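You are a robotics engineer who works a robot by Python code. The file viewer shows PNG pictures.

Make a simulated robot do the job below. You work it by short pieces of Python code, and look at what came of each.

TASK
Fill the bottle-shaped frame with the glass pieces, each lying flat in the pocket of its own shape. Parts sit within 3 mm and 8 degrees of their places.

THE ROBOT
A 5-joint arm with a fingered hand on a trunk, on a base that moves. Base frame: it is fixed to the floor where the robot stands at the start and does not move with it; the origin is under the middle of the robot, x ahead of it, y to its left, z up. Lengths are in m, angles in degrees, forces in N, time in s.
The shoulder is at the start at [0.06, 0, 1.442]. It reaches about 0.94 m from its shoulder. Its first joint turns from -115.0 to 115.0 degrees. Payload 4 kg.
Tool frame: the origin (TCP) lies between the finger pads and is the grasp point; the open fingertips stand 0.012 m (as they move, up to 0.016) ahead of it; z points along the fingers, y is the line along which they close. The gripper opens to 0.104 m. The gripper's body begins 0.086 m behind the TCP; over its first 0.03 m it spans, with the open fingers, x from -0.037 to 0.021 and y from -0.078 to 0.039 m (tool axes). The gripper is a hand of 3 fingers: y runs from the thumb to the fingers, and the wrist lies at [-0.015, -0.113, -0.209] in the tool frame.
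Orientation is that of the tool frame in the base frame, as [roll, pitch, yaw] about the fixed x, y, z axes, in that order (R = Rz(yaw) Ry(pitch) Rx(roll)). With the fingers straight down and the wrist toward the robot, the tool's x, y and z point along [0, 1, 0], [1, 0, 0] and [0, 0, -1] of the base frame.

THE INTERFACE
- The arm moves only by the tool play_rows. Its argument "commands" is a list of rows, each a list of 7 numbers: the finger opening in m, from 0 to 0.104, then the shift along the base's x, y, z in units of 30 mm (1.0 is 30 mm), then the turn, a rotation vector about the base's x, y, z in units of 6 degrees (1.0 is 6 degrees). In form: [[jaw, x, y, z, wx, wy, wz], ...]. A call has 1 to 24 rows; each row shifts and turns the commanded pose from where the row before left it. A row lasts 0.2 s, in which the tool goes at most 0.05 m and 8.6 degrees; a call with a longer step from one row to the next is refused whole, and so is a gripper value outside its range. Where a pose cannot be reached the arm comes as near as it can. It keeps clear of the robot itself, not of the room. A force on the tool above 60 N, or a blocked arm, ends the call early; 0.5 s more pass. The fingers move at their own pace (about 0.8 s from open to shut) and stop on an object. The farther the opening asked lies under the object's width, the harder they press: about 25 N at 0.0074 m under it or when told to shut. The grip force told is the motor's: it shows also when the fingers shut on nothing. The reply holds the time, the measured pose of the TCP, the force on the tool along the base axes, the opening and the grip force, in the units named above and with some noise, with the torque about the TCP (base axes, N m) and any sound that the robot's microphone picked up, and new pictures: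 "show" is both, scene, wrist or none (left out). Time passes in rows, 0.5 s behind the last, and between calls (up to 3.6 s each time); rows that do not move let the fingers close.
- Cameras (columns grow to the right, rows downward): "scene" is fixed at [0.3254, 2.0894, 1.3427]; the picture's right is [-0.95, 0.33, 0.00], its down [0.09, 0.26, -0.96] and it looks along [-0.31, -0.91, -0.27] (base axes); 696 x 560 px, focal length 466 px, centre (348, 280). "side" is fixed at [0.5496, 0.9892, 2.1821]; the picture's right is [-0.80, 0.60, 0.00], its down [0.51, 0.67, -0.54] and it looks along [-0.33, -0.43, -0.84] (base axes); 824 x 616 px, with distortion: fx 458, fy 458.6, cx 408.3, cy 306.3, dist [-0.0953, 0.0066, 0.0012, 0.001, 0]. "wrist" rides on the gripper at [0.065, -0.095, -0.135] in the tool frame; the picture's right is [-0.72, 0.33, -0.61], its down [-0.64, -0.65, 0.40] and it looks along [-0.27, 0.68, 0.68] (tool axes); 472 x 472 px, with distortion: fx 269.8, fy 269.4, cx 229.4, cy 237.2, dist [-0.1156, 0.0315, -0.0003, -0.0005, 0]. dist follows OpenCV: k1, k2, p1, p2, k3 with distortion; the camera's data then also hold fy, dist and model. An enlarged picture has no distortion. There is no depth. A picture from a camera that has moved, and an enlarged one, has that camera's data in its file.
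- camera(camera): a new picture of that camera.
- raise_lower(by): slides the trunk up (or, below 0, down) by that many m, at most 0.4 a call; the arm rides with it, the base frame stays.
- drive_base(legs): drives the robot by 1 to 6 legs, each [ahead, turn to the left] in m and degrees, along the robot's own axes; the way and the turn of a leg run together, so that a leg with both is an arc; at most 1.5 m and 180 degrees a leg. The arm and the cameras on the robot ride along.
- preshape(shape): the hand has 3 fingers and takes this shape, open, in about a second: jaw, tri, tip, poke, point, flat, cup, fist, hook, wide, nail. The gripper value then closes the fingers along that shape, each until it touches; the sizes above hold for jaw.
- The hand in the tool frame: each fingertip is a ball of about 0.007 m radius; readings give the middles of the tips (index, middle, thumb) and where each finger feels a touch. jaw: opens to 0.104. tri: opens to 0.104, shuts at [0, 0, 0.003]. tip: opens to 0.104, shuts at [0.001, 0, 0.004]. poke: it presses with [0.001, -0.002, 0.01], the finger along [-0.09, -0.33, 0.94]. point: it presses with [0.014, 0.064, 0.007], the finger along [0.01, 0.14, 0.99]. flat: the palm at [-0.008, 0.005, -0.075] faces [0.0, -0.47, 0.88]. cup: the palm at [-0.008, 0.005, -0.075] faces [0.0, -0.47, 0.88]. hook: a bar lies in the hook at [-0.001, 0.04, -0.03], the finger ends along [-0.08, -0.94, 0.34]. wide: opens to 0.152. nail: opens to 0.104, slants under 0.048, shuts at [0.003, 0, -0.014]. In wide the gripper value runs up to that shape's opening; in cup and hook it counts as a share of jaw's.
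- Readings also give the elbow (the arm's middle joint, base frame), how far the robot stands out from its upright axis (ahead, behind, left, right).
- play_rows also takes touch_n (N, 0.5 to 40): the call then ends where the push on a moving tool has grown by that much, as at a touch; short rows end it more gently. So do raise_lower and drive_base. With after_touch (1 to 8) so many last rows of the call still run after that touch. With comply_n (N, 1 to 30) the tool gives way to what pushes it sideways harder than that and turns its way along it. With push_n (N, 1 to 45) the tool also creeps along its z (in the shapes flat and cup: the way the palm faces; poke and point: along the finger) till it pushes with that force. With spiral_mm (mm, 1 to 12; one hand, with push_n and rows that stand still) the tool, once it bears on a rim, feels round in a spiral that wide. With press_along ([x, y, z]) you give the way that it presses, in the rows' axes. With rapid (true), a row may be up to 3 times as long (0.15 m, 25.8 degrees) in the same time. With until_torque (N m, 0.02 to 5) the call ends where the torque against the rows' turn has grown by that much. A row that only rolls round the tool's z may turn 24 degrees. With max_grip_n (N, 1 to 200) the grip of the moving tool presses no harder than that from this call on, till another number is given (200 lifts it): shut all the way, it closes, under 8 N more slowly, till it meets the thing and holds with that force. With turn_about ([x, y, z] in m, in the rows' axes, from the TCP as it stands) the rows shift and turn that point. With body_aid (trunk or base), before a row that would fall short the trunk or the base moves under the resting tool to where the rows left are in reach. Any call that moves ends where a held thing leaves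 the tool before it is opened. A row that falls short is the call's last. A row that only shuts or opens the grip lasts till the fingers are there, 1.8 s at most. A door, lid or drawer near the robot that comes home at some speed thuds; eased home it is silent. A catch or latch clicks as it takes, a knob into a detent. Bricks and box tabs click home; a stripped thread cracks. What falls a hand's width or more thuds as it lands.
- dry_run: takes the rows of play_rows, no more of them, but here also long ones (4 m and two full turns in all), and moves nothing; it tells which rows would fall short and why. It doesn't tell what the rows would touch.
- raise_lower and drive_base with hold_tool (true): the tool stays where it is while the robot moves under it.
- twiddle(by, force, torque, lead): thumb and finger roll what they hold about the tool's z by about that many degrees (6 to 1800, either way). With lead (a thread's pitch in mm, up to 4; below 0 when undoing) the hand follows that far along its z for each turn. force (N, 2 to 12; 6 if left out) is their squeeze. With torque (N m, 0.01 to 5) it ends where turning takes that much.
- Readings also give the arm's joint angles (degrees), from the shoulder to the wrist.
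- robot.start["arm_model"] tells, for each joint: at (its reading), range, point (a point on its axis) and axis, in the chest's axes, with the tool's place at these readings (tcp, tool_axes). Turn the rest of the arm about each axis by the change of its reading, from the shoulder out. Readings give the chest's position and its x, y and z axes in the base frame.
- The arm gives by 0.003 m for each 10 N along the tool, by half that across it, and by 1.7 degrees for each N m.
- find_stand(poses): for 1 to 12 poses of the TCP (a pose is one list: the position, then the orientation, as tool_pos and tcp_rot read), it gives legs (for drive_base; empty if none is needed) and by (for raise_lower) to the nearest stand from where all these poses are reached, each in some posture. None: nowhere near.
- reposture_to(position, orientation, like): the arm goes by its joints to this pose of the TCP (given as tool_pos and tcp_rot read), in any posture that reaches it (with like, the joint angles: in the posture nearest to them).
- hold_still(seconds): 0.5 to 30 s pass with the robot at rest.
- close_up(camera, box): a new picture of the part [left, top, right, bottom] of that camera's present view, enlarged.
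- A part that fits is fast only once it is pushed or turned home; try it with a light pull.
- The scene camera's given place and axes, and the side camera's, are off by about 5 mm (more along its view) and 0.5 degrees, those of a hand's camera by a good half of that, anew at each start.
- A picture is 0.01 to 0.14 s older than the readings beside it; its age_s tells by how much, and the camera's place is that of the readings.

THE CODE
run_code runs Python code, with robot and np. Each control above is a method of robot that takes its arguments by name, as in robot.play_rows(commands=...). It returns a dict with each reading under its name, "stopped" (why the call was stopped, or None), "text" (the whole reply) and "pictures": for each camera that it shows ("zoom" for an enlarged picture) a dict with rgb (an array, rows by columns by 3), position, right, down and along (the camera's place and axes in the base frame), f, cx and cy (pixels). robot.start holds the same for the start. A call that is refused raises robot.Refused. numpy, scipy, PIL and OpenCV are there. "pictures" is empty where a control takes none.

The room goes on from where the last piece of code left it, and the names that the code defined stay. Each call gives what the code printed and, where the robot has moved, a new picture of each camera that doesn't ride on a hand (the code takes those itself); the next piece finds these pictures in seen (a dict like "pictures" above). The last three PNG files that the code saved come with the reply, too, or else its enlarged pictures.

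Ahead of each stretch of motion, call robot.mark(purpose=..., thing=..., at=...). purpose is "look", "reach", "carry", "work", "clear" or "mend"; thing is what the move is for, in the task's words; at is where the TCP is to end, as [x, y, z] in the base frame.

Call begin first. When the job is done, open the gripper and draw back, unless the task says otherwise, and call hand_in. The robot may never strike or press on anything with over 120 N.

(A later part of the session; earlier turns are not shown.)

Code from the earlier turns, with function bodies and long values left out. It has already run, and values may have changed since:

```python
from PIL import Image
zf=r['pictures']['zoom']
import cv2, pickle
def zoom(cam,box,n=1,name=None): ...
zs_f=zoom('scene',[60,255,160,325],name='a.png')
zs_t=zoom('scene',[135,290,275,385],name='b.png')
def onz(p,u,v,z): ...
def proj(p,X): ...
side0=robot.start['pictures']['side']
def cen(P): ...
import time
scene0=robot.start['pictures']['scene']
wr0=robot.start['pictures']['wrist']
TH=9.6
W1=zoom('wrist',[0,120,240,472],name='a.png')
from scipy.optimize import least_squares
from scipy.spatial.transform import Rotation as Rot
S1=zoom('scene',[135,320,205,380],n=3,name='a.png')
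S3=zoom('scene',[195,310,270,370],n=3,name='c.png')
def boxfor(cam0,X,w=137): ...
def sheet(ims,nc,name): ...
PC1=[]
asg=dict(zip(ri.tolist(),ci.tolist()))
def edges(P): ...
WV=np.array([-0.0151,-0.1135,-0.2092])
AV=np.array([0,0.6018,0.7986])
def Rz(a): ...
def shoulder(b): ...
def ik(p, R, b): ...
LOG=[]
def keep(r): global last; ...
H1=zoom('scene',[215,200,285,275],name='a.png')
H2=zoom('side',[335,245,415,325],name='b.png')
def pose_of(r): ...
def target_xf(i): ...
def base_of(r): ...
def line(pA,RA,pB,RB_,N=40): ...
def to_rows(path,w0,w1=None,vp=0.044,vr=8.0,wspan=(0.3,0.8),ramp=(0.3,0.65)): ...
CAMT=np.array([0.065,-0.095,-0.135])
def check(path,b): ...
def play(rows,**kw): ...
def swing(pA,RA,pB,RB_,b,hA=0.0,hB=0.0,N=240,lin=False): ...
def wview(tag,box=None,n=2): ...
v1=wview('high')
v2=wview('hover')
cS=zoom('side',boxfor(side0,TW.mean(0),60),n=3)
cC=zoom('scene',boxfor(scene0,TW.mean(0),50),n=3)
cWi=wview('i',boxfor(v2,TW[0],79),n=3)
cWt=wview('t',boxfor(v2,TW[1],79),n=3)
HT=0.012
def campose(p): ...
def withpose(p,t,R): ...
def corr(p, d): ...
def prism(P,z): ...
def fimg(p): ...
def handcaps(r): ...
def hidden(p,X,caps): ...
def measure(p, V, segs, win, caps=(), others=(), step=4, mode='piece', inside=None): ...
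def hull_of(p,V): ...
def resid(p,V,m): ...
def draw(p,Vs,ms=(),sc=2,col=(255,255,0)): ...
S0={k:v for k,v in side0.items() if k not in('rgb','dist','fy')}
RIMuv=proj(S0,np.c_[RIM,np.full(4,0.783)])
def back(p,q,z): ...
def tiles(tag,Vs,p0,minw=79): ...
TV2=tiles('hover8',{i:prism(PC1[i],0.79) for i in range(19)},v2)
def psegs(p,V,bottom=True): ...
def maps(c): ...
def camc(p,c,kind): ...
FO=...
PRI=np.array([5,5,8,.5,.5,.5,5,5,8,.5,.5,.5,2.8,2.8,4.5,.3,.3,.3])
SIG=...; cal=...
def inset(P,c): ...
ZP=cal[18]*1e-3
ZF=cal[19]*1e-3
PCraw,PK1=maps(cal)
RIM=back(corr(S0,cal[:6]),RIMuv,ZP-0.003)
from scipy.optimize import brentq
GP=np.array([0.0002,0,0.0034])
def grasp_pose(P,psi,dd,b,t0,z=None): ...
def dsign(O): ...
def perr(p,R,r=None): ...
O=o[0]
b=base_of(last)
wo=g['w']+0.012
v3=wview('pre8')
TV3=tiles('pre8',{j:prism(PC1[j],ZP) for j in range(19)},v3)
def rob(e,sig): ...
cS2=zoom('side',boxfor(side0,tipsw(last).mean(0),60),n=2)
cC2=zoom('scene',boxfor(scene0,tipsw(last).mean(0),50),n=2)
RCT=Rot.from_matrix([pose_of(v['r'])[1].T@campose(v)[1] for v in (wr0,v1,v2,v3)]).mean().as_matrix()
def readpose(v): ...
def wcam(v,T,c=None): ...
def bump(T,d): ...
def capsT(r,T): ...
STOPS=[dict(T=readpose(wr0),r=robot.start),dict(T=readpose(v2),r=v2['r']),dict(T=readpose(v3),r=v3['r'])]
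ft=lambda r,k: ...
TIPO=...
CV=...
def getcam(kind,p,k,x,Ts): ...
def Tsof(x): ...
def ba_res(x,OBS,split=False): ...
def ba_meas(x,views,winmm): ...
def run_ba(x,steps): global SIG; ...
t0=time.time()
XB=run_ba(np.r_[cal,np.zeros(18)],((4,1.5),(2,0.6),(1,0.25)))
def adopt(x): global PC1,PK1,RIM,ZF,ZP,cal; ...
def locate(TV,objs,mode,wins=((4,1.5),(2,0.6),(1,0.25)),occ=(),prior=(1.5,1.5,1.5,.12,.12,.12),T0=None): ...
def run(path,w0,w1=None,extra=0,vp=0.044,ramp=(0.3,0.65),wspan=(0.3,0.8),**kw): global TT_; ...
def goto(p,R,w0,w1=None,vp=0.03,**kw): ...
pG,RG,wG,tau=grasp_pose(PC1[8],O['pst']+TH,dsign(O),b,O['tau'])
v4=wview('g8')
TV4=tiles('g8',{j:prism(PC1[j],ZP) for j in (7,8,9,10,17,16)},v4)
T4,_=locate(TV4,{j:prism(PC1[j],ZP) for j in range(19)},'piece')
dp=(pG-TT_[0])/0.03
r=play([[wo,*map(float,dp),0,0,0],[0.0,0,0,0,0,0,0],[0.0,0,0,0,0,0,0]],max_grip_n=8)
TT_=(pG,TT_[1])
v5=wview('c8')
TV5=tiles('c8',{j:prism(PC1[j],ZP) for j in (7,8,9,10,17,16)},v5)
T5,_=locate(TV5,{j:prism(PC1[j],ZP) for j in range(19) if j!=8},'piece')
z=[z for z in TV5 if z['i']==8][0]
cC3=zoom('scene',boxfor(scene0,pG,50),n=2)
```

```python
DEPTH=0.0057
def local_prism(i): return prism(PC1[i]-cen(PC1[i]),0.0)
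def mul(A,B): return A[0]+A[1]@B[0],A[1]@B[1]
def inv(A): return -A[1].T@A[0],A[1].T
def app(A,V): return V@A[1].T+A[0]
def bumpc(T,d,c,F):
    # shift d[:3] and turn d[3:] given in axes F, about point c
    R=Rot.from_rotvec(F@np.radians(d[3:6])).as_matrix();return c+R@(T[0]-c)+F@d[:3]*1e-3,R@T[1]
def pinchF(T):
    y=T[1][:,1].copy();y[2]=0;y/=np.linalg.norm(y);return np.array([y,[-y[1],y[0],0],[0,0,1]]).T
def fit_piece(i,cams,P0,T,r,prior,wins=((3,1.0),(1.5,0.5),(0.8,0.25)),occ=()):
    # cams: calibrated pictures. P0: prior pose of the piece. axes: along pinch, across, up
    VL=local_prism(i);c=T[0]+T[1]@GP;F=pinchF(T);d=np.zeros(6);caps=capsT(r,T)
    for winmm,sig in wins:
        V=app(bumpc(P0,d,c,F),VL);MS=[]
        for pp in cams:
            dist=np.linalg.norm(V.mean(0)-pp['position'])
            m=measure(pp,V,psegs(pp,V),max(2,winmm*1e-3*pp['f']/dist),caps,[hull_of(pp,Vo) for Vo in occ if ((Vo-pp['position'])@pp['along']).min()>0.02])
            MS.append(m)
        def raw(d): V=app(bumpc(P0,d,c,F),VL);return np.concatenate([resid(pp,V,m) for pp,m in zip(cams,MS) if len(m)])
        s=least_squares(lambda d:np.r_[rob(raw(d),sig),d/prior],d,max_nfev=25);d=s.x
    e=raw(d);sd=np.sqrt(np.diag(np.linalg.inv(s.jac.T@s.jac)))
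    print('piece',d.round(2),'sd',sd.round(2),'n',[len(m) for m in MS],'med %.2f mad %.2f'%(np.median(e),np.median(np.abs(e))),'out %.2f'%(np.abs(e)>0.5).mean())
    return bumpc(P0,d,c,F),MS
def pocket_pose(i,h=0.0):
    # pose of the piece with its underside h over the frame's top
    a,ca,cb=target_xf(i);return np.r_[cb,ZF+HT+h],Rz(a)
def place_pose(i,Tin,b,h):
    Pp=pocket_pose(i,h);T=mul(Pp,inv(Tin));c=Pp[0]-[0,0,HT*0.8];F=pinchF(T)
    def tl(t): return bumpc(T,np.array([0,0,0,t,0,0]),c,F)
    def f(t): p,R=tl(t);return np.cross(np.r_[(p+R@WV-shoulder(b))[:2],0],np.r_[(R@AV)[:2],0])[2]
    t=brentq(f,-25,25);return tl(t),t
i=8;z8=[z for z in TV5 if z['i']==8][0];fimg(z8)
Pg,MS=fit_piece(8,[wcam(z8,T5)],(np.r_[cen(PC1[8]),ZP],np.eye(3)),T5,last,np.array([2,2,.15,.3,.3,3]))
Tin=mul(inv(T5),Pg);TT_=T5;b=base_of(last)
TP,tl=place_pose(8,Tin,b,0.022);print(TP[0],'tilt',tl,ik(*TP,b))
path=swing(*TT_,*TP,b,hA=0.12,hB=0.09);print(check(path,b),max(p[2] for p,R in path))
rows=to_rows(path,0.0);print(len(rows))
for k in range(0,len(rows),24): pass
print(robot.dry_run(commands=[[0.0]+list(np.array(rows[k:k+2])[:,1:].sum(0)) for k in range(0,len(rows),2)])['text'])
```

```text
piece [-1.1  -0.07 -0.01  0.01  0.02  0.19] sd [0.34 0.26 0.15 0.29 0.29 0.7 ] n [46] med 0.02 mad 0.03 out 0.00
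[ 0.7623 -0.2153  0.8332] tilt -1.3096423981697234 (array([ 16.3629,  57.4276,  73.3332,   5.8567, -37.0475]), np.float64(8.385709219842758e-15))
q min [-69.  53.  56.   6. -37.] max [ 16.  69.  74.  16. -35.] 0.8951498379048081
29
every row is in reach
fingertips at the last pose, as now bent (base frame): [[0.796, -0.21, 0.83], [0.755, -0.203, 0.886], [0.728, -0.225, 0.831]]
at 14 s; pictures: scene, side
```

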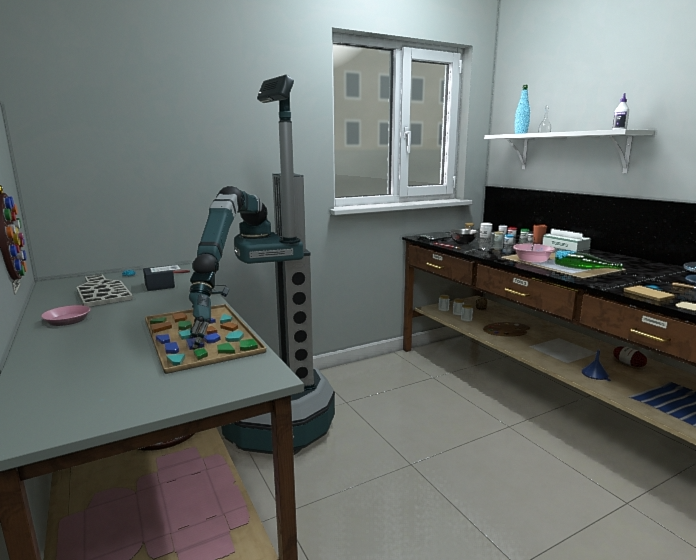

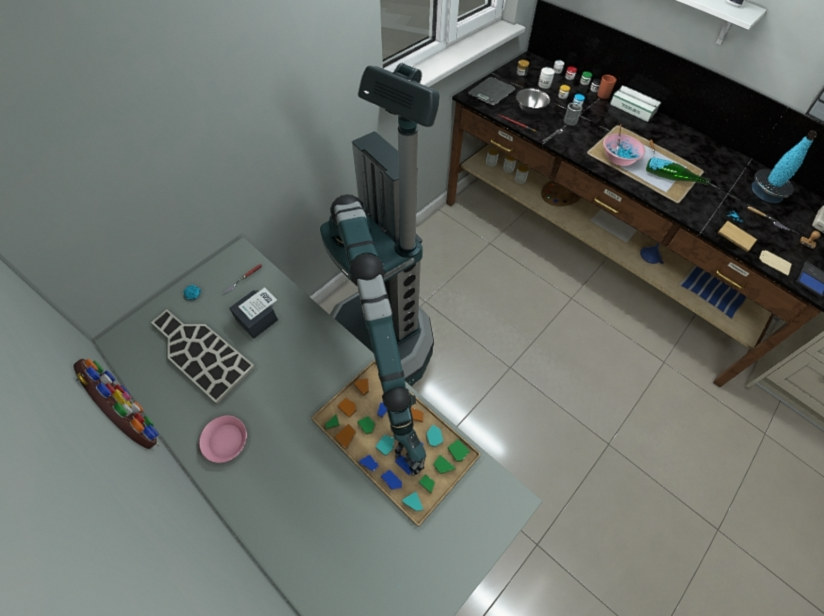

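```python
robot.mark(purpose='carry',thing='long blue glass piece to its pocket in the neck',at=[float(x) for x in TP[0]])
r=goto(TT_[0]+[0,0,0.06],TT_[1],0.0,vp=0.03)
def held_tile(i,Tin,n=2):
    v=wview('h');T=readpose(v);return tiles('h',{i:app(mul(T,Tin),local_prism(i))},wcam(v,T))[0]
def inhand(i,Tin,prior=np.array([.6,.5,.3,6,.7,1.5]),T=None,extra=(),wins=((3,1.0),(1.5,0.5),(0.8,0.25))):
    z=held_tile(i,Tin);fimg(z);T=T or TT_
    P,MS=fit_piece(i,[wcam(z,T)]+list(extra),mul(T,Tin),T,last,prior,wins=wins)
    V=app(P,local_prism(i));n=len(V)//2
    return mul(inv(T),P),[draw(pp,[V[:n]],[m],sc=1) for pp,m in zip([wcam(z,T)]+list(extra),MS)]
Tin2,im=inhand(8,Tin)
cC3=zoom('scene',boxfor(scene0,TT_[0],50),n=2)
Image.fromarray(draw(camc(cC3,cal,'scene'),[app(mul(TT_,Tin2),local_prism(8))[:4]],sc=1)).save('a.png');Image.fromarray(im[0]).resize((944,944)).save('b.png')
```

```text
t 15.2 [0.3504, 0.7164, 0.8592] [180.0, 23.1, -174.0] F [0.0, 0.5, -0.2] w 0.0534 g 7.7 tips [0.0009, 0.034, 0.0043] [0.0003, -0.0354, 0.0026] q [-68.5, 62.2, 0.0, 58.7, 0.0, 16.3, -35.3] chest [0.0008 0.0001 0.     1.0819] 
   read-aim [-1.39 -0.82  1.1 ] [-0.01  0.03  0.02]
piece [-0.04  0.08 -0.05 -0.05 -0.06 -0.07] sd [0.42 0.28 0.25 1.   0.57 0.86] n [46] med 0.00 mad 0.06 out 0.00
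at 15 s; pictures: scene, side, a.png, b.png
```

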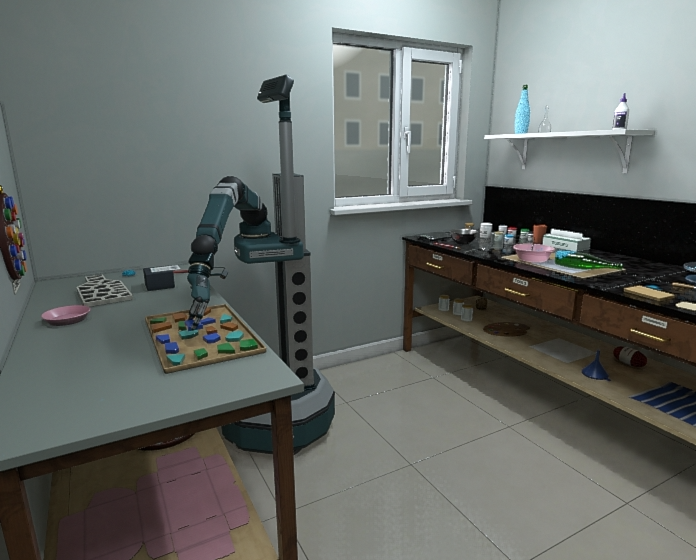

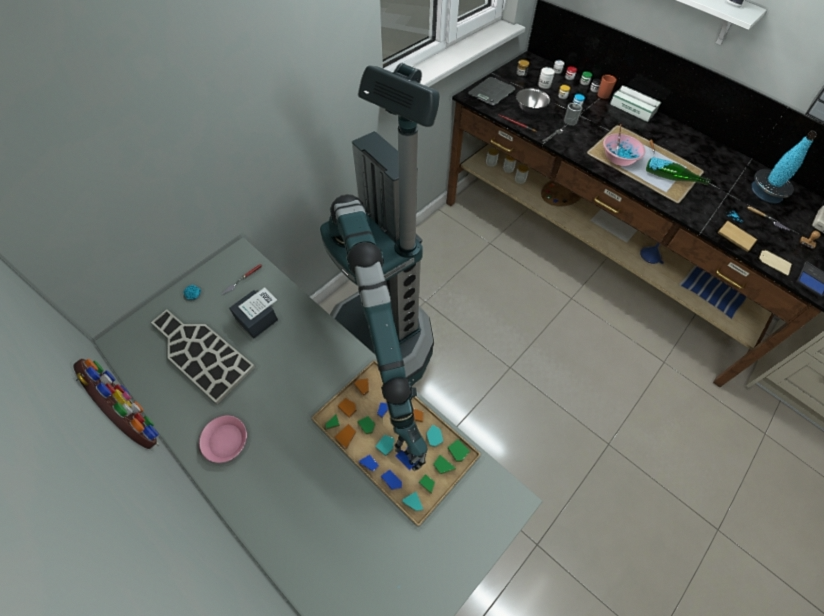

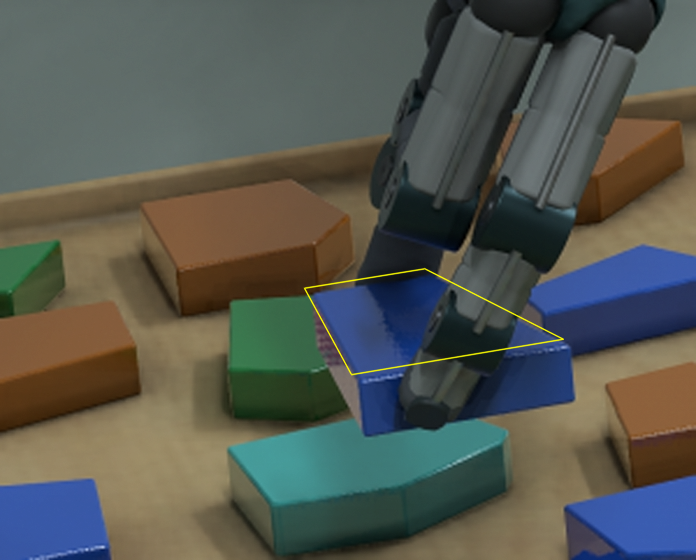

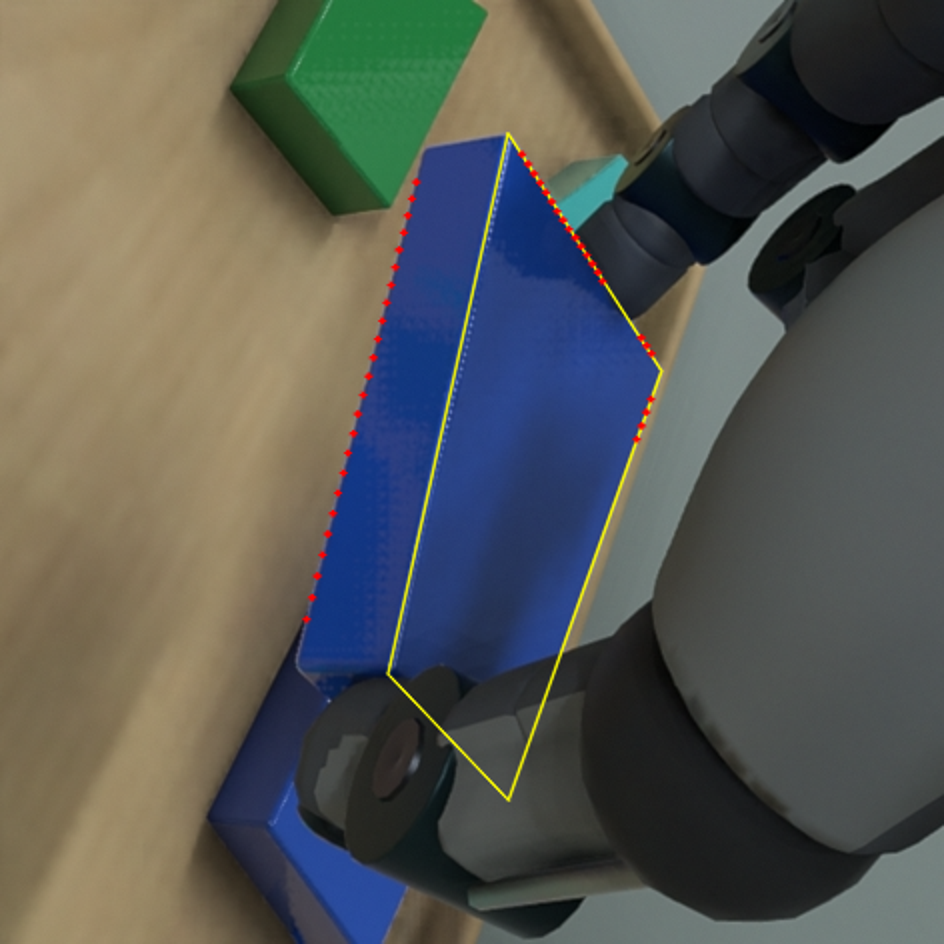

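```python
def handcaps(r):
    p,R=pose_of(r);i=np.array(r['fingertips'][0]);t=np.array(r['fingertips'][2]);m=np.array(r['fingertips'][1])
    C=[(i,np.array([0.003,0.6*i[1]+0.021,-0.012]),0.0085),(np.array([0.003,0.6*i[1]+0.021,-0.012]),np.array([0.006,0.25*i[1]+0.030,-0.038]),0.011),(np.array([0.006,0.25*i[1]+0.030,-0.038]),np.array([0.01,0.02,-0.078]),0.012),
       (t,np.array([0,t[1]-0.003,-0.02]),0.0105),(np.array([0,t[1]-0.003,-0.02]),np.array([0,0.45*t[1]-0.024,-0.055]),0.0105),(np.array([0,0.45*t[1]-0.024,-0.06]),np.array([0,-0.04,-0.1]),0.0145),
       (np.array([-0.012,0.038,-0.029]),np.array([-0.011,0.013,-0.026]),0.010),(np.array([-0.011,0.013,-0.026]),m,0.009),(np.array([-0.012,0.038,-0.029]),np.array([-0.012,0.02,-0.075]),0.011),
       (np.array([-0.005,0.005,-0.095]),np.array([-0.012,-0.05,-0.13]),0.028),(np.array([-0.012,-0.05,-0.13]),WV,0.034)]
    return [(p+R@a,p+R@b_,rr) for a,b_,rr in C]
Tin=Tin2;TP,tl=place_pose(8,Tin,b,0.022)
path=swing(*TT_,*TP,b,hA=0.02,hB=0.07);print(check(path,b))
rows=to_rows(path,0.0,vp=0.0495,ramp=(0.4,0.8));print(len(rows))
r=run(path,0.0,vp=0.0495,ramp=(0.4,0.8))
v6=wview('hover0');T6=readpose(v6)
PKV=lambda:{j:prism(PK1[j],ZF) for j in range(19)}
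TV6=tiles('hover0',PKV(),wcam(v6,T6));print([z['i'] for z in TV6])
Image.fromarray(draw(wcam(v6,T6),[V[:len(V)//2] for V in PKV().values() if np.linalg.norm(V[0]-T6[0])<0.22])).save('a.png')
cS3=zoom('side',boxfor(side0,T6[0],70),n=2);Image.fromarray(cS3['rgb']).save('b.png')
```

```text
q min [-69.  54.  59.   6. -37.] max [ 16.  62.  74.  17. -35.]
25
t 21.3 [0.7632, -0.2146, 0.8317] [179.7, 24.3, 102.1] F [0.5, -0.2, -0.7] w 0.0531 g 8.0 tips [0.0009, 0.034, 0.0043] [0.0007, -0.0349, 0.0034] q [16.3, 57.6, 0.0, 73.1, 0.0, 5.7, -36.7] chest [ 0.001  -0.0002  0.      1.0819] 
   read-aim [ 0.86  0.8  -1.59] [ 0.24 -0.26 -0.24]
[0, 1, 2, 3]
at 21 s; pictures: scene, side, a.png, b.png
```

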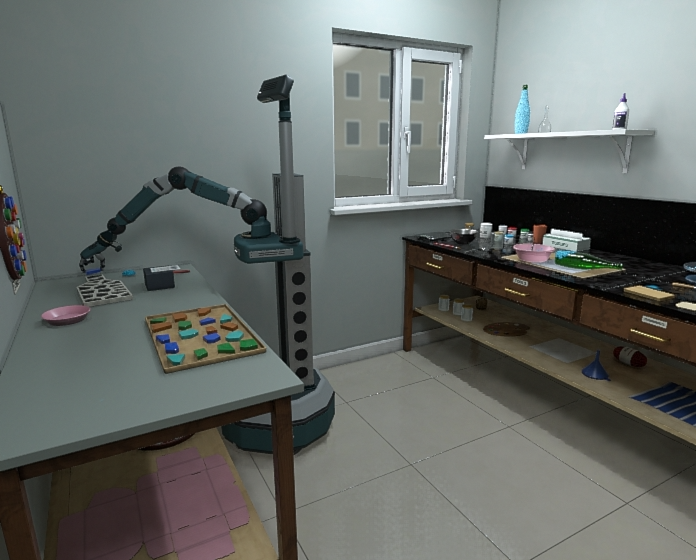

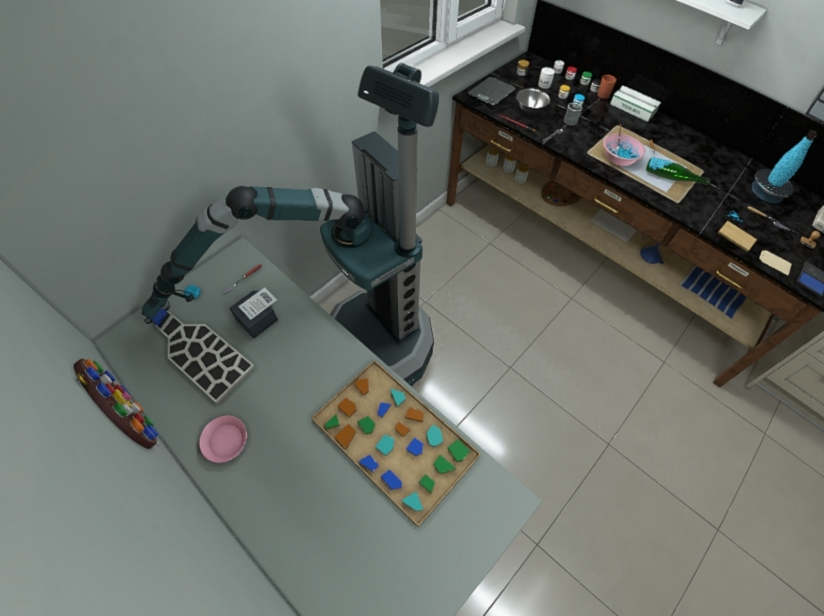

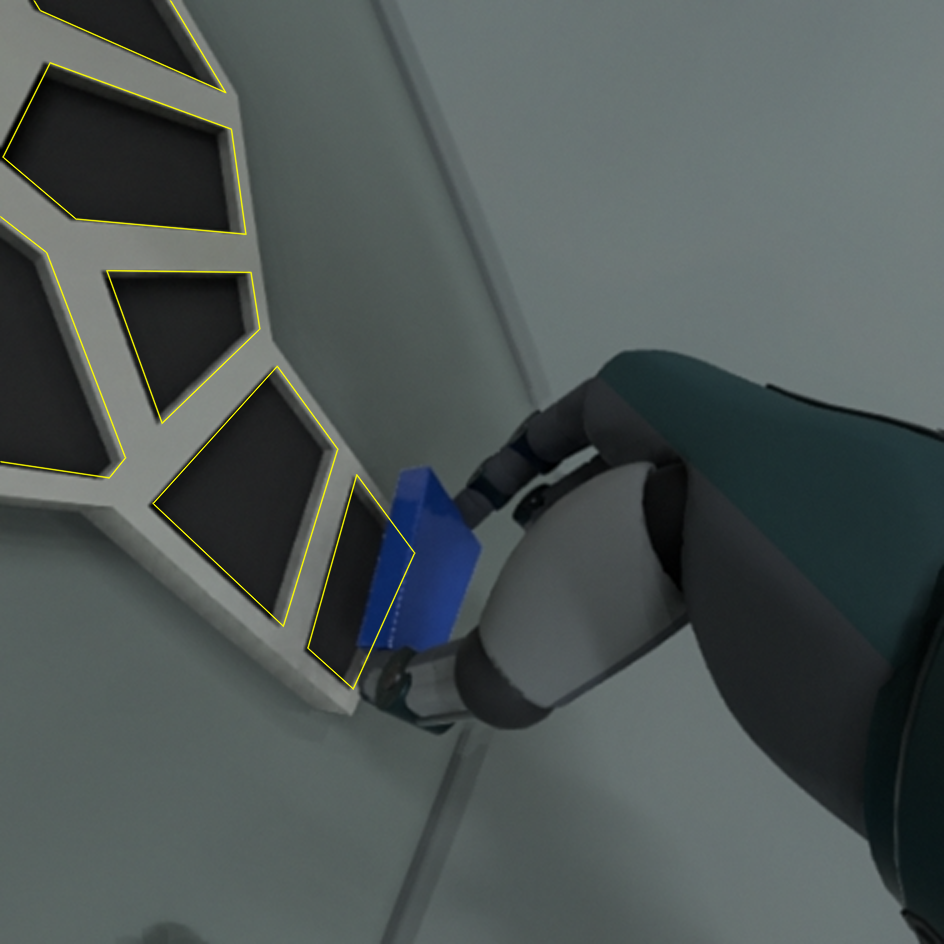

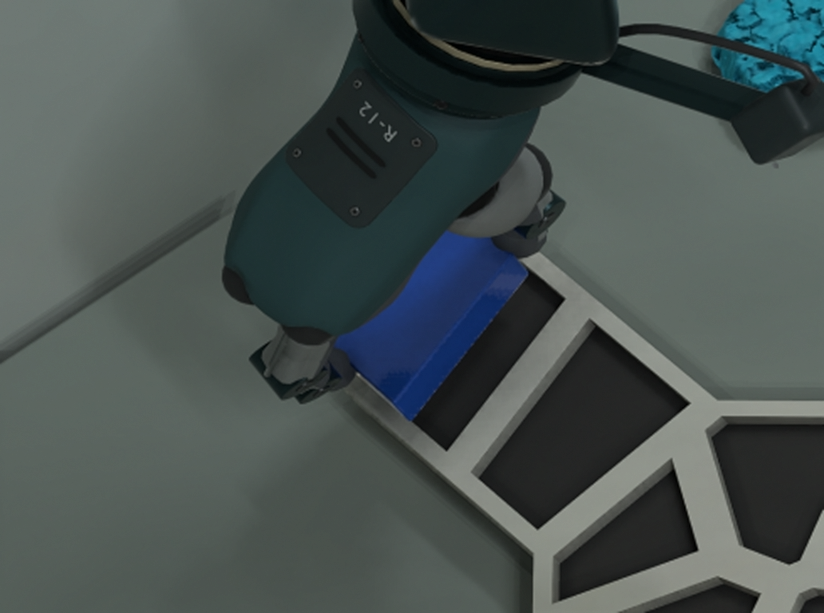

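```python
GRID=[[0,0,165,165],[0,154,165,319],[0,307,165,472],[154,0,319,165],[154,154,319,319],[154,307,319,472],[307,0,472,165]]
def grid_tiles(tag,objs):
    v=wview(tag);T=readpose(v);pp=wcam(v,T);pts=[]
    for V in objs.values():
        n=len(V)//2;X=np.vstack([V[:n],(V[:n]+np.roll(V[:n],1,0))/2]);dd=X-pp['position'];zz=dd@pp['along'];X=X[(zz>0.03)&(zz/np.linalg.norm(dd,axis=1)>0.55)]
        if len(X): X=X[~hidden(pp,X,capsT(v['r'],T))]
        if len(X): pts.append(proj(pp,X))
    pts=np.vstack(pts);out=[]
    for bx in GRID:
        if ((pts[:,0]>bx[0])&(pts[:,0]<bx[2])&(pts[:,1]>bx[1])&(pts[:,1]<bx[3])).sum()>=4: out.append(wview(tag,bx,n=1))
    return v,out
def infront(pp,V): return ((V-pp['position'])@pp['along']).min()>0.025
def locate(TV,objs,mode,wins=((4,1.5),(2,0.6),(1,0.25)),occ=(),prior=(1.5,1.5,1.5,.15,.15,.15),T0=None,rmax=0.3):
    r=TV[0]['r'];T0=T0 or readpose(TV[0]);d=np.zeros(6)
    for z in TV: fimg(z)
    for winmm,sig in wins:
        T=bump(T0,d);caps=capsT(r,T);MS=[];oc=occ(T) if callable(occ) else occ
        for z in TV:
            pp=wcam(z,T);mm=[];VV=[];n0=0
            for j,V in objs.items():
                dist=np.linalg.norm(V.mean(0)-pp['position'])
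                if dist>rmax+0.1 or not infront(pp,V): continue
                q=proj(pp,V)
                if (q.max(0)<0).any() or (q.min(0)>472).any(): continue
                cand=[Vo for k,Vo in objs.items() if k!=j and mode=='piece' and np.linalg.norm(Vo.mean(0)-pp['position'])<dist and np.linalg.norm(Vo.mean(0)-V.mean(0))<0.12]+list(oc)
                oth=[hull_of(pp,Vo) for Vo in cand if infront(pp,Vo)]
                n=len(V)//2;segs=psegs(pp,V) if mode=='piece' else [(k,(k+1)%n) for k in range(n)]
                m=measure(pp,V,segs,max(2,winmm*1e-3*pp['f']/dist),caps,oth,mode=mode,inside=proj(pp,V[:n].mean(0))[0] if mode!='piece' else None,step=6)
                if len(m): m[:,:2]+=n0;mm.append(m);VV.append(V);n0+=len(V)
            if mm: MS.append((z,np.vstack(VV),np.vstack(mm)))
        def raw(d): T=bump(T0,d);return np.concatenate([resid(wcam(z,T),V,m) for z,V,m in MS])
        s=least_squares(lambda d:np.r_[rob(raw(d),sig),d/prior],d,max_nfev=20);d=s.x
    e=raw(d);sd=np.sqrt(np.diag(np.linalg.inv(s.jac.T@s.jac)))
    print('locate',d.round(2),'sd',sd.round(2),'n',len(e),'med %.2f mad %.2f'%(np.median(e),np.median(np.abs(e))),'out %.2f'%(np.abs(e)>0.5).mean())
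    return bump(T0,d),MS
v6,TV6=grid_tiles('hover0',PKV())
held=lambda T:[app(mul(T,Tin),local_prism(8))]
T6,MS=locate(TV6,PKV(),'pocket',occ=held,prior=(3,3,3,.4,.4,.4));print('true-aim',(T6[0]-TP[0])*1e3)
sheet([draw(wcam(z,T6),[V[:len(V)//2] for V in PKV().values()],[m],sc=1) for z,V_,m in MS],3,'a.png')
TinW,im=inhand(8,Tin,T=T6)
sc_=camc(cS3,cal,'side');fimg(sc_)
TinB,im=inhand(8,Tin,T=T6,extra=[sc_])
Image.fromarray(im[0]).save('b.png');Image.fromarray(im[1]).save('c.png')
```

```text
locate [ 1.11 -0.01  0.5  -0.1   0.   -0.07] sd [0.26 0.1  0.24 0.11 0.17 0.11] n 422 med -0.04 mad 0.05 out 0.00
true-aim [ 1.5403  0.8443 -1.2649]
piece [-0.08 -0.07 -0.02  0.34 -0.    0.  ] sd [0.41 0.28 0.23 0.75 0.56 0.83] n [59] med 0.02 mad 0.03 out 0.02
piece [-0.09 -0.05 -0.02  0.33 -0.01 -0.05] sd [0.4  0.23 0.22 0.75 0.56 0.71] n [59, 24] med 0.02 mad 0.03 out 0.01
at 21 s; pictures: a.png, b.png, c.png
```

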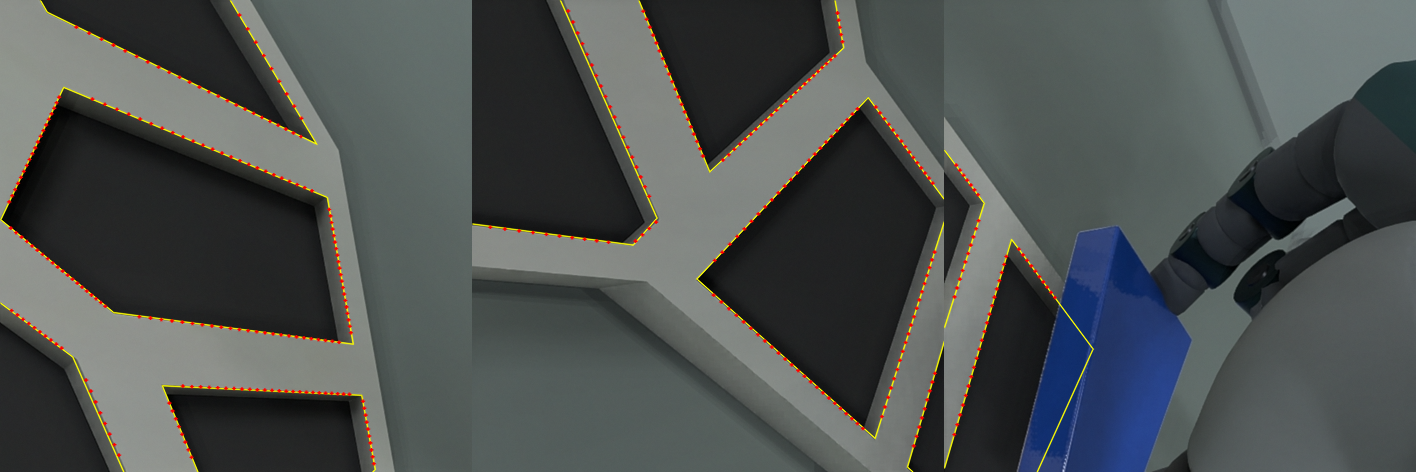

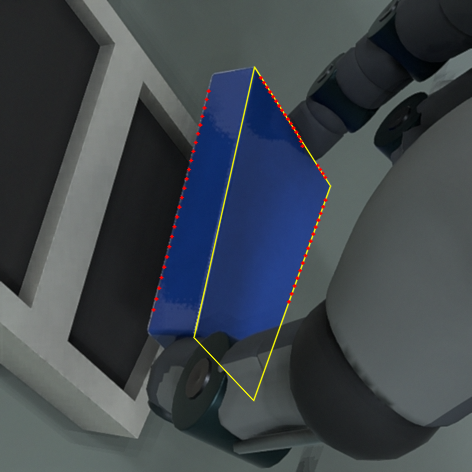

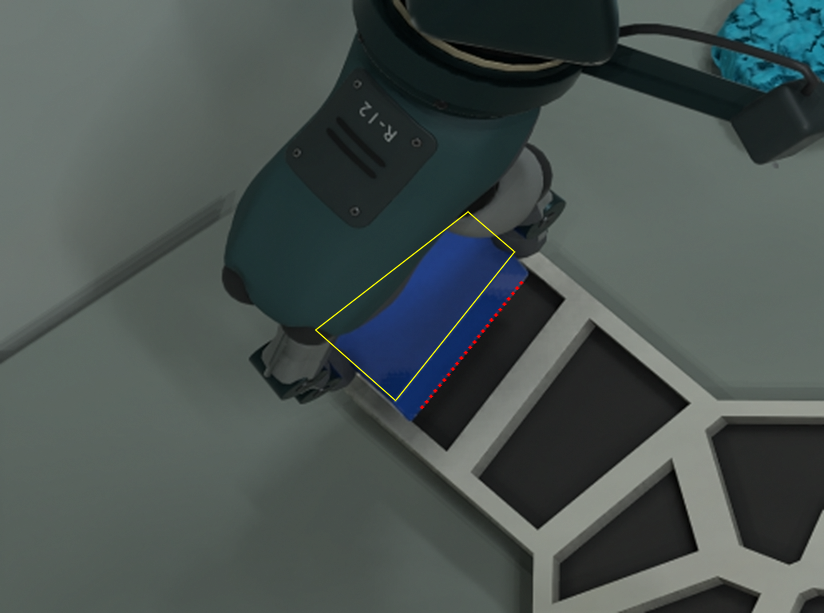

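```python
Tin=TinB;TT_=T6;b=base_of(last)
def misfit(i,T,Tin):
    P=mul(T,Tin);V=app(P,local_prism(i));n=len(V)//2;Pp=pocket_pose(i);K=PK1[asg[i]];_,N,_=edges(K)
    gap=-((V[n:,None,:2]-K[None])*N).sum(2).max(0)
    rv=np.degrees(Rot.from_matrix(P[1]@Pp[1].T).as_rotvec())
    print('   off',((V[n:].mean(0)-app(Pp,local_prism(i))[n:].mean(0))*1e3).round(2),'rot',rv.round(2),'gaps',(gap*1e3).round(2),'low %.1f'%((V[n:,2].min()-ZF)*1e3));return gap.min(),V[n:,2].min()-ZF
def look_frame(i,done,side=True,wins=((3,1.2),(1.5,0.5),(1,0.25))):
    global TT_,Tin,IMS
    objs=PKV();v,TV=grid_tiles('f',objs)
    occ0=[prism(inset(PK1[asg[j]],-0.0003),ZF-DEPTH+HT+0.0003) for j in done]
    for V in occ0: V[len(V)//2:,2]=ZF
    objs={j:V for j,V in objs.items() if j not in [asg[k] for k in done]}
    T,MS=locate(TV,objs,'pocket',occ=lambda T:occ0+[app(mul(T,Tin),local_prism(i))],prior=(3,3,3,.2,.2,.2),wins=wins);print('   true-aim',((T[0]-TT_[0])*1e3).round(2),np.degrees(Rot.from_matrix(T[1]@TT_[1].T).as_rotvec()).round(2))
    TT_=T;ex=[]
    if side: s_=zoom('side',boxfor(side0,T[0],100));fimg(s_);ex=[camc(s_,cal,'side')]
    Tin,IMS=inhand(i,Tin,T=T,extra=ex,wins=((1.5,0.5),(0.8,0.25)))
    return misfit(i,T,Tin)
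TP,tl=place_pose(8,Tin,b,0.003);print(tl)
r=goto(*TP,0.0,vp=0.008)
look_frame(8,[]);Image.fromarray(IMS[0]).save('a.png')
```

```text
-1.0823134753640775
t 22.5 [0.7612, -0.2168, 0.8162] [-179.7, 24.6, 102.9] F [-0.4, -0.3, -0.9] w 0.0529 g 7.9 tips [0.0009, 0.034, 0.0043] [0.0007, -0.0349, 0.0034] q [16.4, 59.3, 0.0, 72.5, 0.0, 5.1, -37.5] chest [ 0.0009 -0.0002  0.      1.0819] 
   read-aim [-1.23 -1.43  1.9 ] [-0.16  0.2   0.27]
locate [ 1.21 -0.6  -0.23 -0.1   0.02 -0.09] sd [0.24 0.08 0.22 0.09 0.14 0.1 ] n 404 med -0.04 mad 0.06 out 0.00
   true-aim [-0.43 -1.71  1.17] [-0.26  0.27  0.15]
piece [ 0.12 -0.2  -0.07  0.28 -0.02 -0.07] sd [0.41 0.24 0.23 0.77 0.56 0.75] n [59, 24] med 0.05 mad 0.09 out 0.01
   off [-0.33 -1.94  4.12] rot [-1.04  0.08  0.08] gaps [ 0.12 -0.87  1.78  2.39] low 3.5
at 22 s; pictures: scene, side, a.png
```

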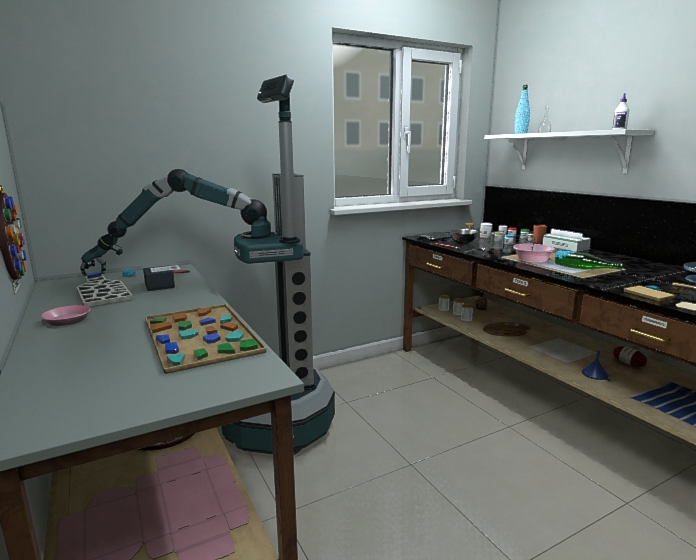

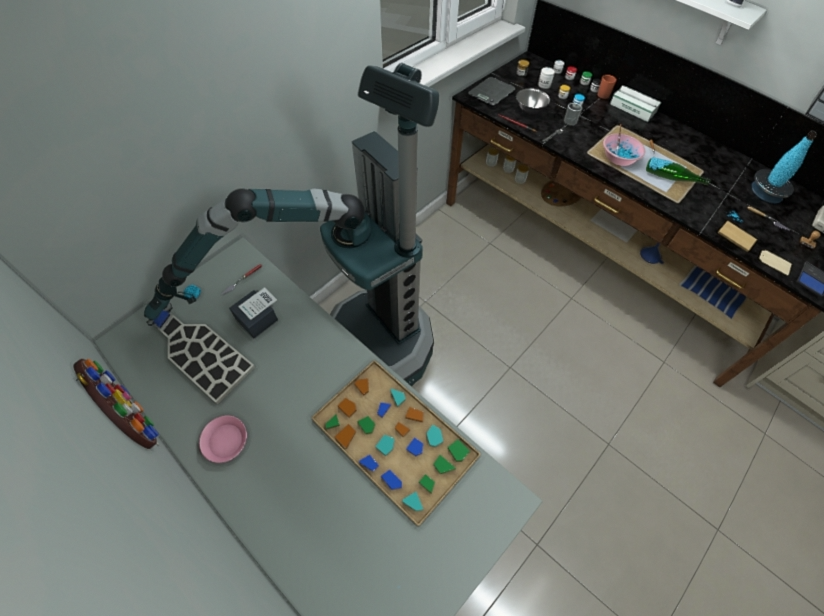

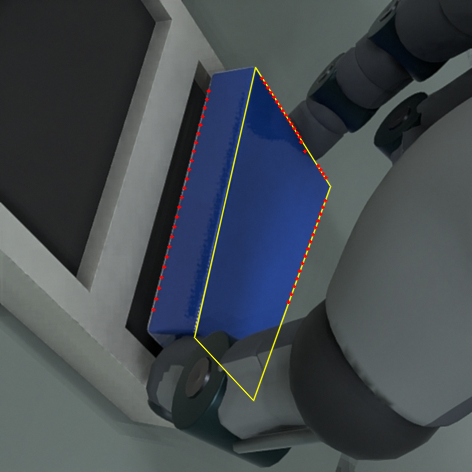

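```python
TP,tl=place_pose(8,Tin,b,0.0015);print(tl)
r=goto(*TP,0.0,vp=0.004,extra=2)
look_frame(8,[]);Image.fromarray(IMS[0]).save('a.png')
```

```text
-0.8489377284695128
t 23.5 [0.7604, -0.2148, 0.8127] [-179.7, 24.6, 102.9] F [-0.7, 0.5, -0.5] w 0.0529 g 7.8 tips [0.0009, 0.034, 0.0043] [0.0007, -0.0349, 0.0034] q [16.4, 59.6, 0.0, 72.5, 0.0, 4.8, -37.5] chest [ 0.001  -0.0002  0.      1.0819] 
   read-aim [-1.87  0.42 -0.17] [-0.1   0.19  0.2 ]
locate [ 1.35 -0.84  0.02 -0.1   0.   -0.09] sd [0.24 0.08 0.21 0.09 0.13 0.09] n 407 med -0.04 mad 0.06 out 0.00
   true-aim [-0.38 -0.85 -0.41] [-0.18  0.23  0.12]
piece [-0.03  0.1  -0.03 -0.1  -0.08 -0.11] sd [0.4  0.23 0.22 0.75 0.56 0.71] n [59, 24] med 0.02 mad 0.04 out 0.01
   off [-0.46 -0.85  1.08] rot [-1.09 -0.06  0.01] gaps [0.3  0.25 1.63 1.44] low 0.5
at 24 s; pictures: scene, side, a.png
```

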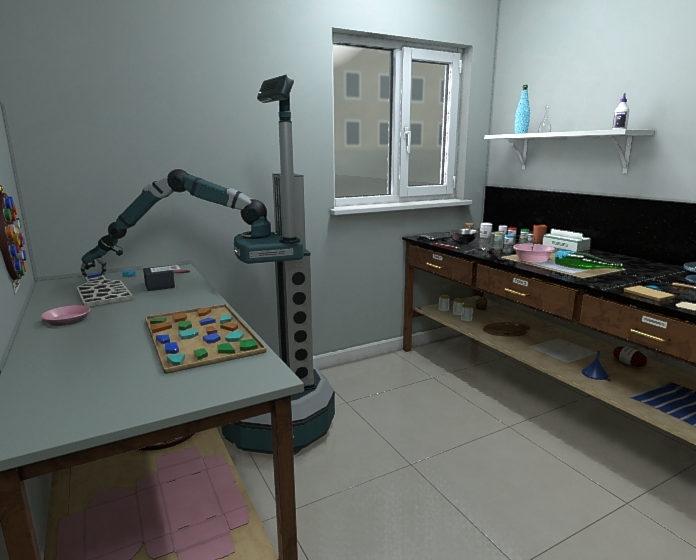

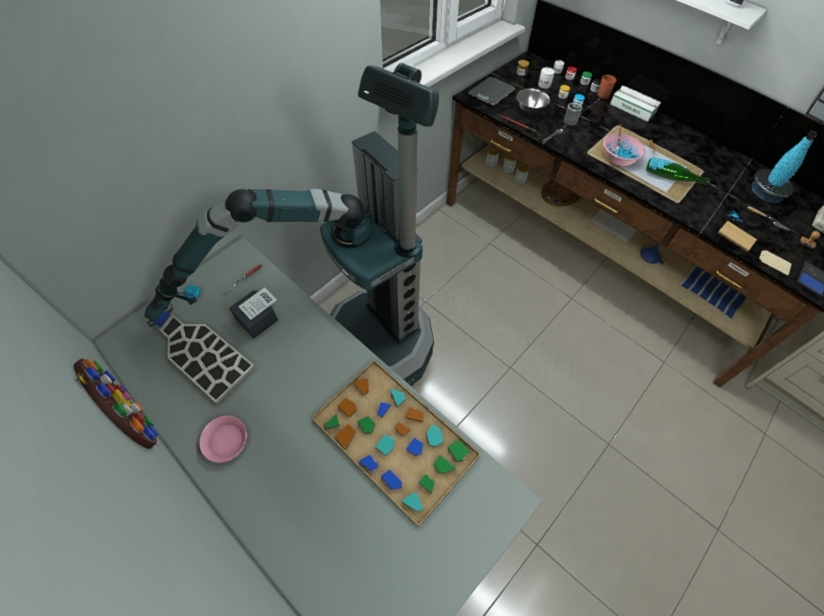

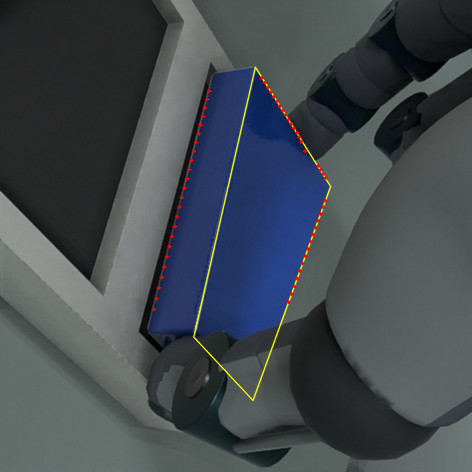

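```python
p0=TT_[0].copy()
rows=[[0.0,0.0002/0.03,0.0005/0.03,-0.0004/0.03,0,0,0]]+[[0.0,0,0,-0.0007/0.03,0,0,0]]*6
r=play(rows,touch_n=2.0);print(r['text'])
TT_=(p0+[0.0002,0.0005,-0.0035],TT_[1])
look_frame(8,[]);Image.fromarray(IMS[0]).save('a.png')
cC3=zoom('scene',boxfor(scene0,TT_[0],50),n=2);Image.fromarray(cC3['rgb']).save('b.png')
```

```text
t 25.8 [0.7614, -0.2141, 0.8101] [-179.6, 24.5, 103.0] F [-0.3, -0.4, 1.6] w 0.0527 g 8.3 tips [0.0009, 0.034, 0.0043] [0.0006, -0.035, 0.0031] q [16.2, 60.0, 0.0, 72.4, 0.0, 4.4, -37.4] chest [ 0.0008 -0.0002  0.      1.0819] STOP stopped in row 7: the force on the tool changed by as much as was asked; the commanded pose now lies on the row's line, as far along as the tool got
time_s: 25.8
tool_pos: [0.7614, -0.2141, 0.8101]
tcp_rot: [-179.6, 24.5, 103.0]
force: [-0.3, -0.4, 1.6]
wrist_torque: [0.0, 0.0, 0.01]
width: 0.0527
grip_force: 8.3
shape: tip
fingertips: [[0.0009, 0.034, 0.0043], [-0.0091, -0.0034, -0.0585], [0.0006, -0.035, 0.0031]]
touch: [[0.0002, 0.0299, 0.0049], -, [0.0008, -0.0288, 0.0034]]
joint angles: [16.2, 60.0, 0.0, 72.4, 0.0, 4.4, -37.4]
elbow: [0.3605, -0.0848, 1.2204]
joints allow a turn about the tool's z of: [0.0, 0.0]
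trunk travel left (down, up): [-0.594, 0.396]
robot x, y, heading: [-0.0004, 0.0019, 0.2]
stands out: [0.811, 0.286, 0.326, 0.326]
chest position: [0.0008, -0.0002, 1.0819]
chest axes: [[1.0, 0.0, 0.0], [0.0, 1.0, 0.0], [0.0, 0.0, 1.0]]
stopped in row 7: the force on the tool changed by as much as was asked; the commanded pose now lies on the row's line, as far along as the tool got
locate [ 0.85  0.07 -0.44 -0.09 -0.02 -0.07] sd [0.25 0.07 0.26 0.1  0.13 0.1 ] n 392 med -0.05 mad 0.07 out 0.00
   true-aim [-0.08  1.37 -0.45] [ 0.07 -0.01  0.05]
piece [ 0.1  -0.02  0.04 -0.58 -0.05  0.07] sd [0.42 0.42 0.24 1.11 0.59 1.04] n [34, 0] med -0.01 mad 0.02 out 0.00
   off [-0.2   0.95 -2.84] rot [-1.58 -0.24  0.13] gaps [ 1.01  1.86  0.87 -0.01] low -3.7
at 26 s; pictures: scene, side, a.png, b.png
```

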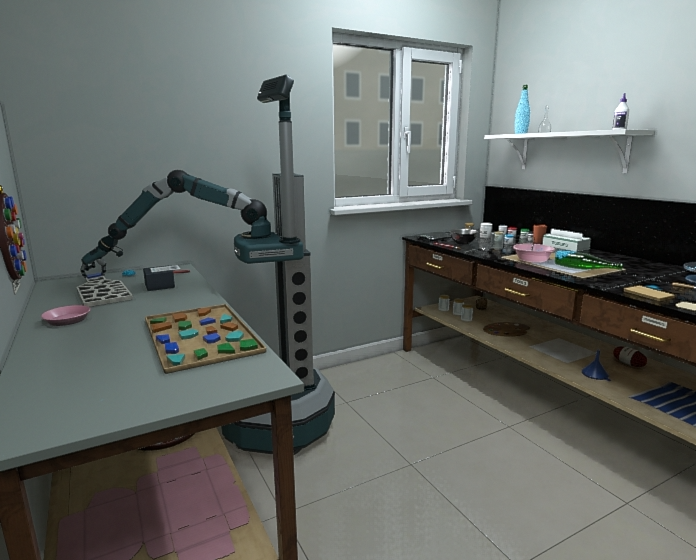

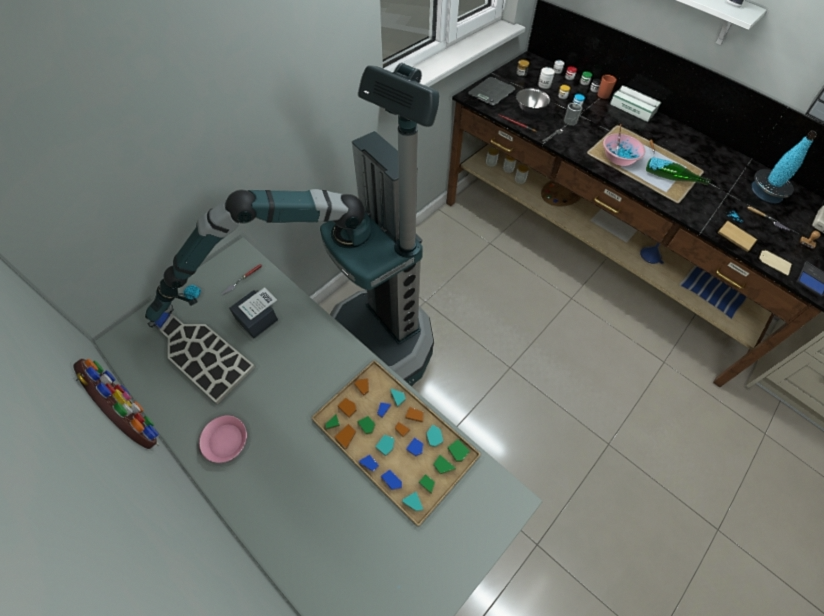

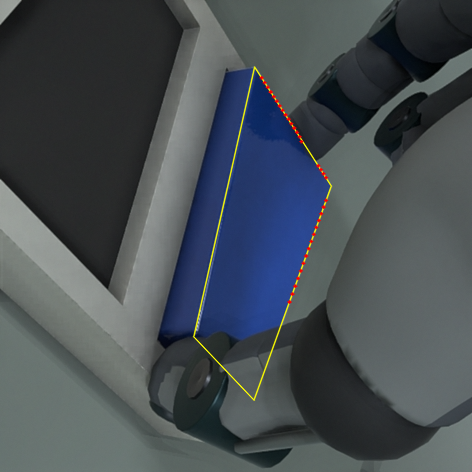

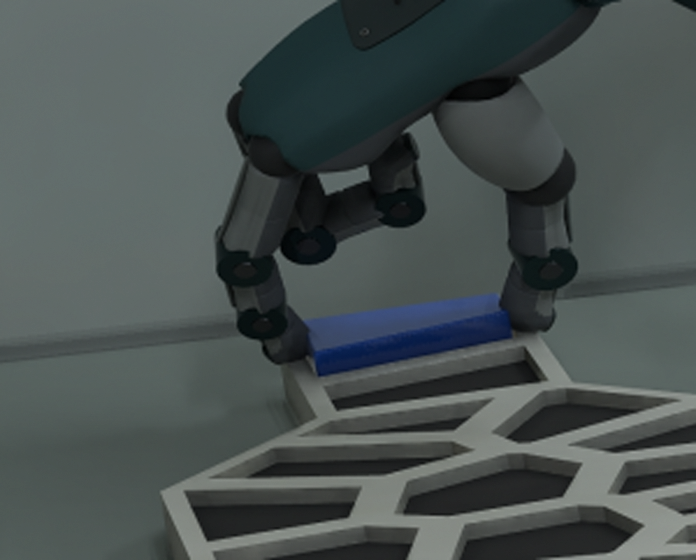

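```python
robot.mark(purpose='clear',thing='long blue glass piece',at=[float(TT_[0][0]),float(TT_[0][1]),0.89])
def release(w,up=0.08):
    global TT_
    rows=[[w,0,0,0,0,0,0],[w,0,0,0,0,0,0],[w,0,0,0.003/0.03,0,0,0]]
    b=base_of(last);p1=TT_[0]+[0,0,0.003];p2=TT_[0]+[0,0,up]
    rows+=to_rows(line(p1,TT_[1],p2,TT_[1]),w,vp=0.035,ramp=(0.35,0.8))
    r=play(rows);TT_=(p2,TT_[1]);return r
r=release(0.062)
def seated(i,name='a.png',sceneview=True):
    P0=pocket_pose(i,-DEPTH);VL=local_prism(i);V=app(P0,VL);n=len(V)//2
    cams=[camc(zoom('side',boxfor(side0,P0[0],70)),cal,'side'),camc(zoom('scene',boxfor(scene0,P0[0],50)),cal,'scene')]
    v=wview('s');T=readpose(v);tl_=tiles('s',{i:V},wcam(v,T))
    if tl_: cams.append(wcam(tl_[0],T))
    sheet([cv2.resize(draw(pp,[V[:n]],sc=1),(600,480)) for pp in cams],3,name)
seated(8)
```

```text
t 28.1 [0.7606, -0.2143, 0.8882] [-179.6, 24.5, 103.0] F [0.5, 0.4, 0.8] w 0.0637 g 0.1 tips [-0.0003, 0.0378, 0.0046] [-0.0001, -0.0394, 0.003] q [16.2, 51.6, 0.0, 74.0, 0.0, 11.3, -37.4] chest [ 0.0008 -0.0001  0.      1.0819]
at 28 s; pictures: scene, side, a.png
```

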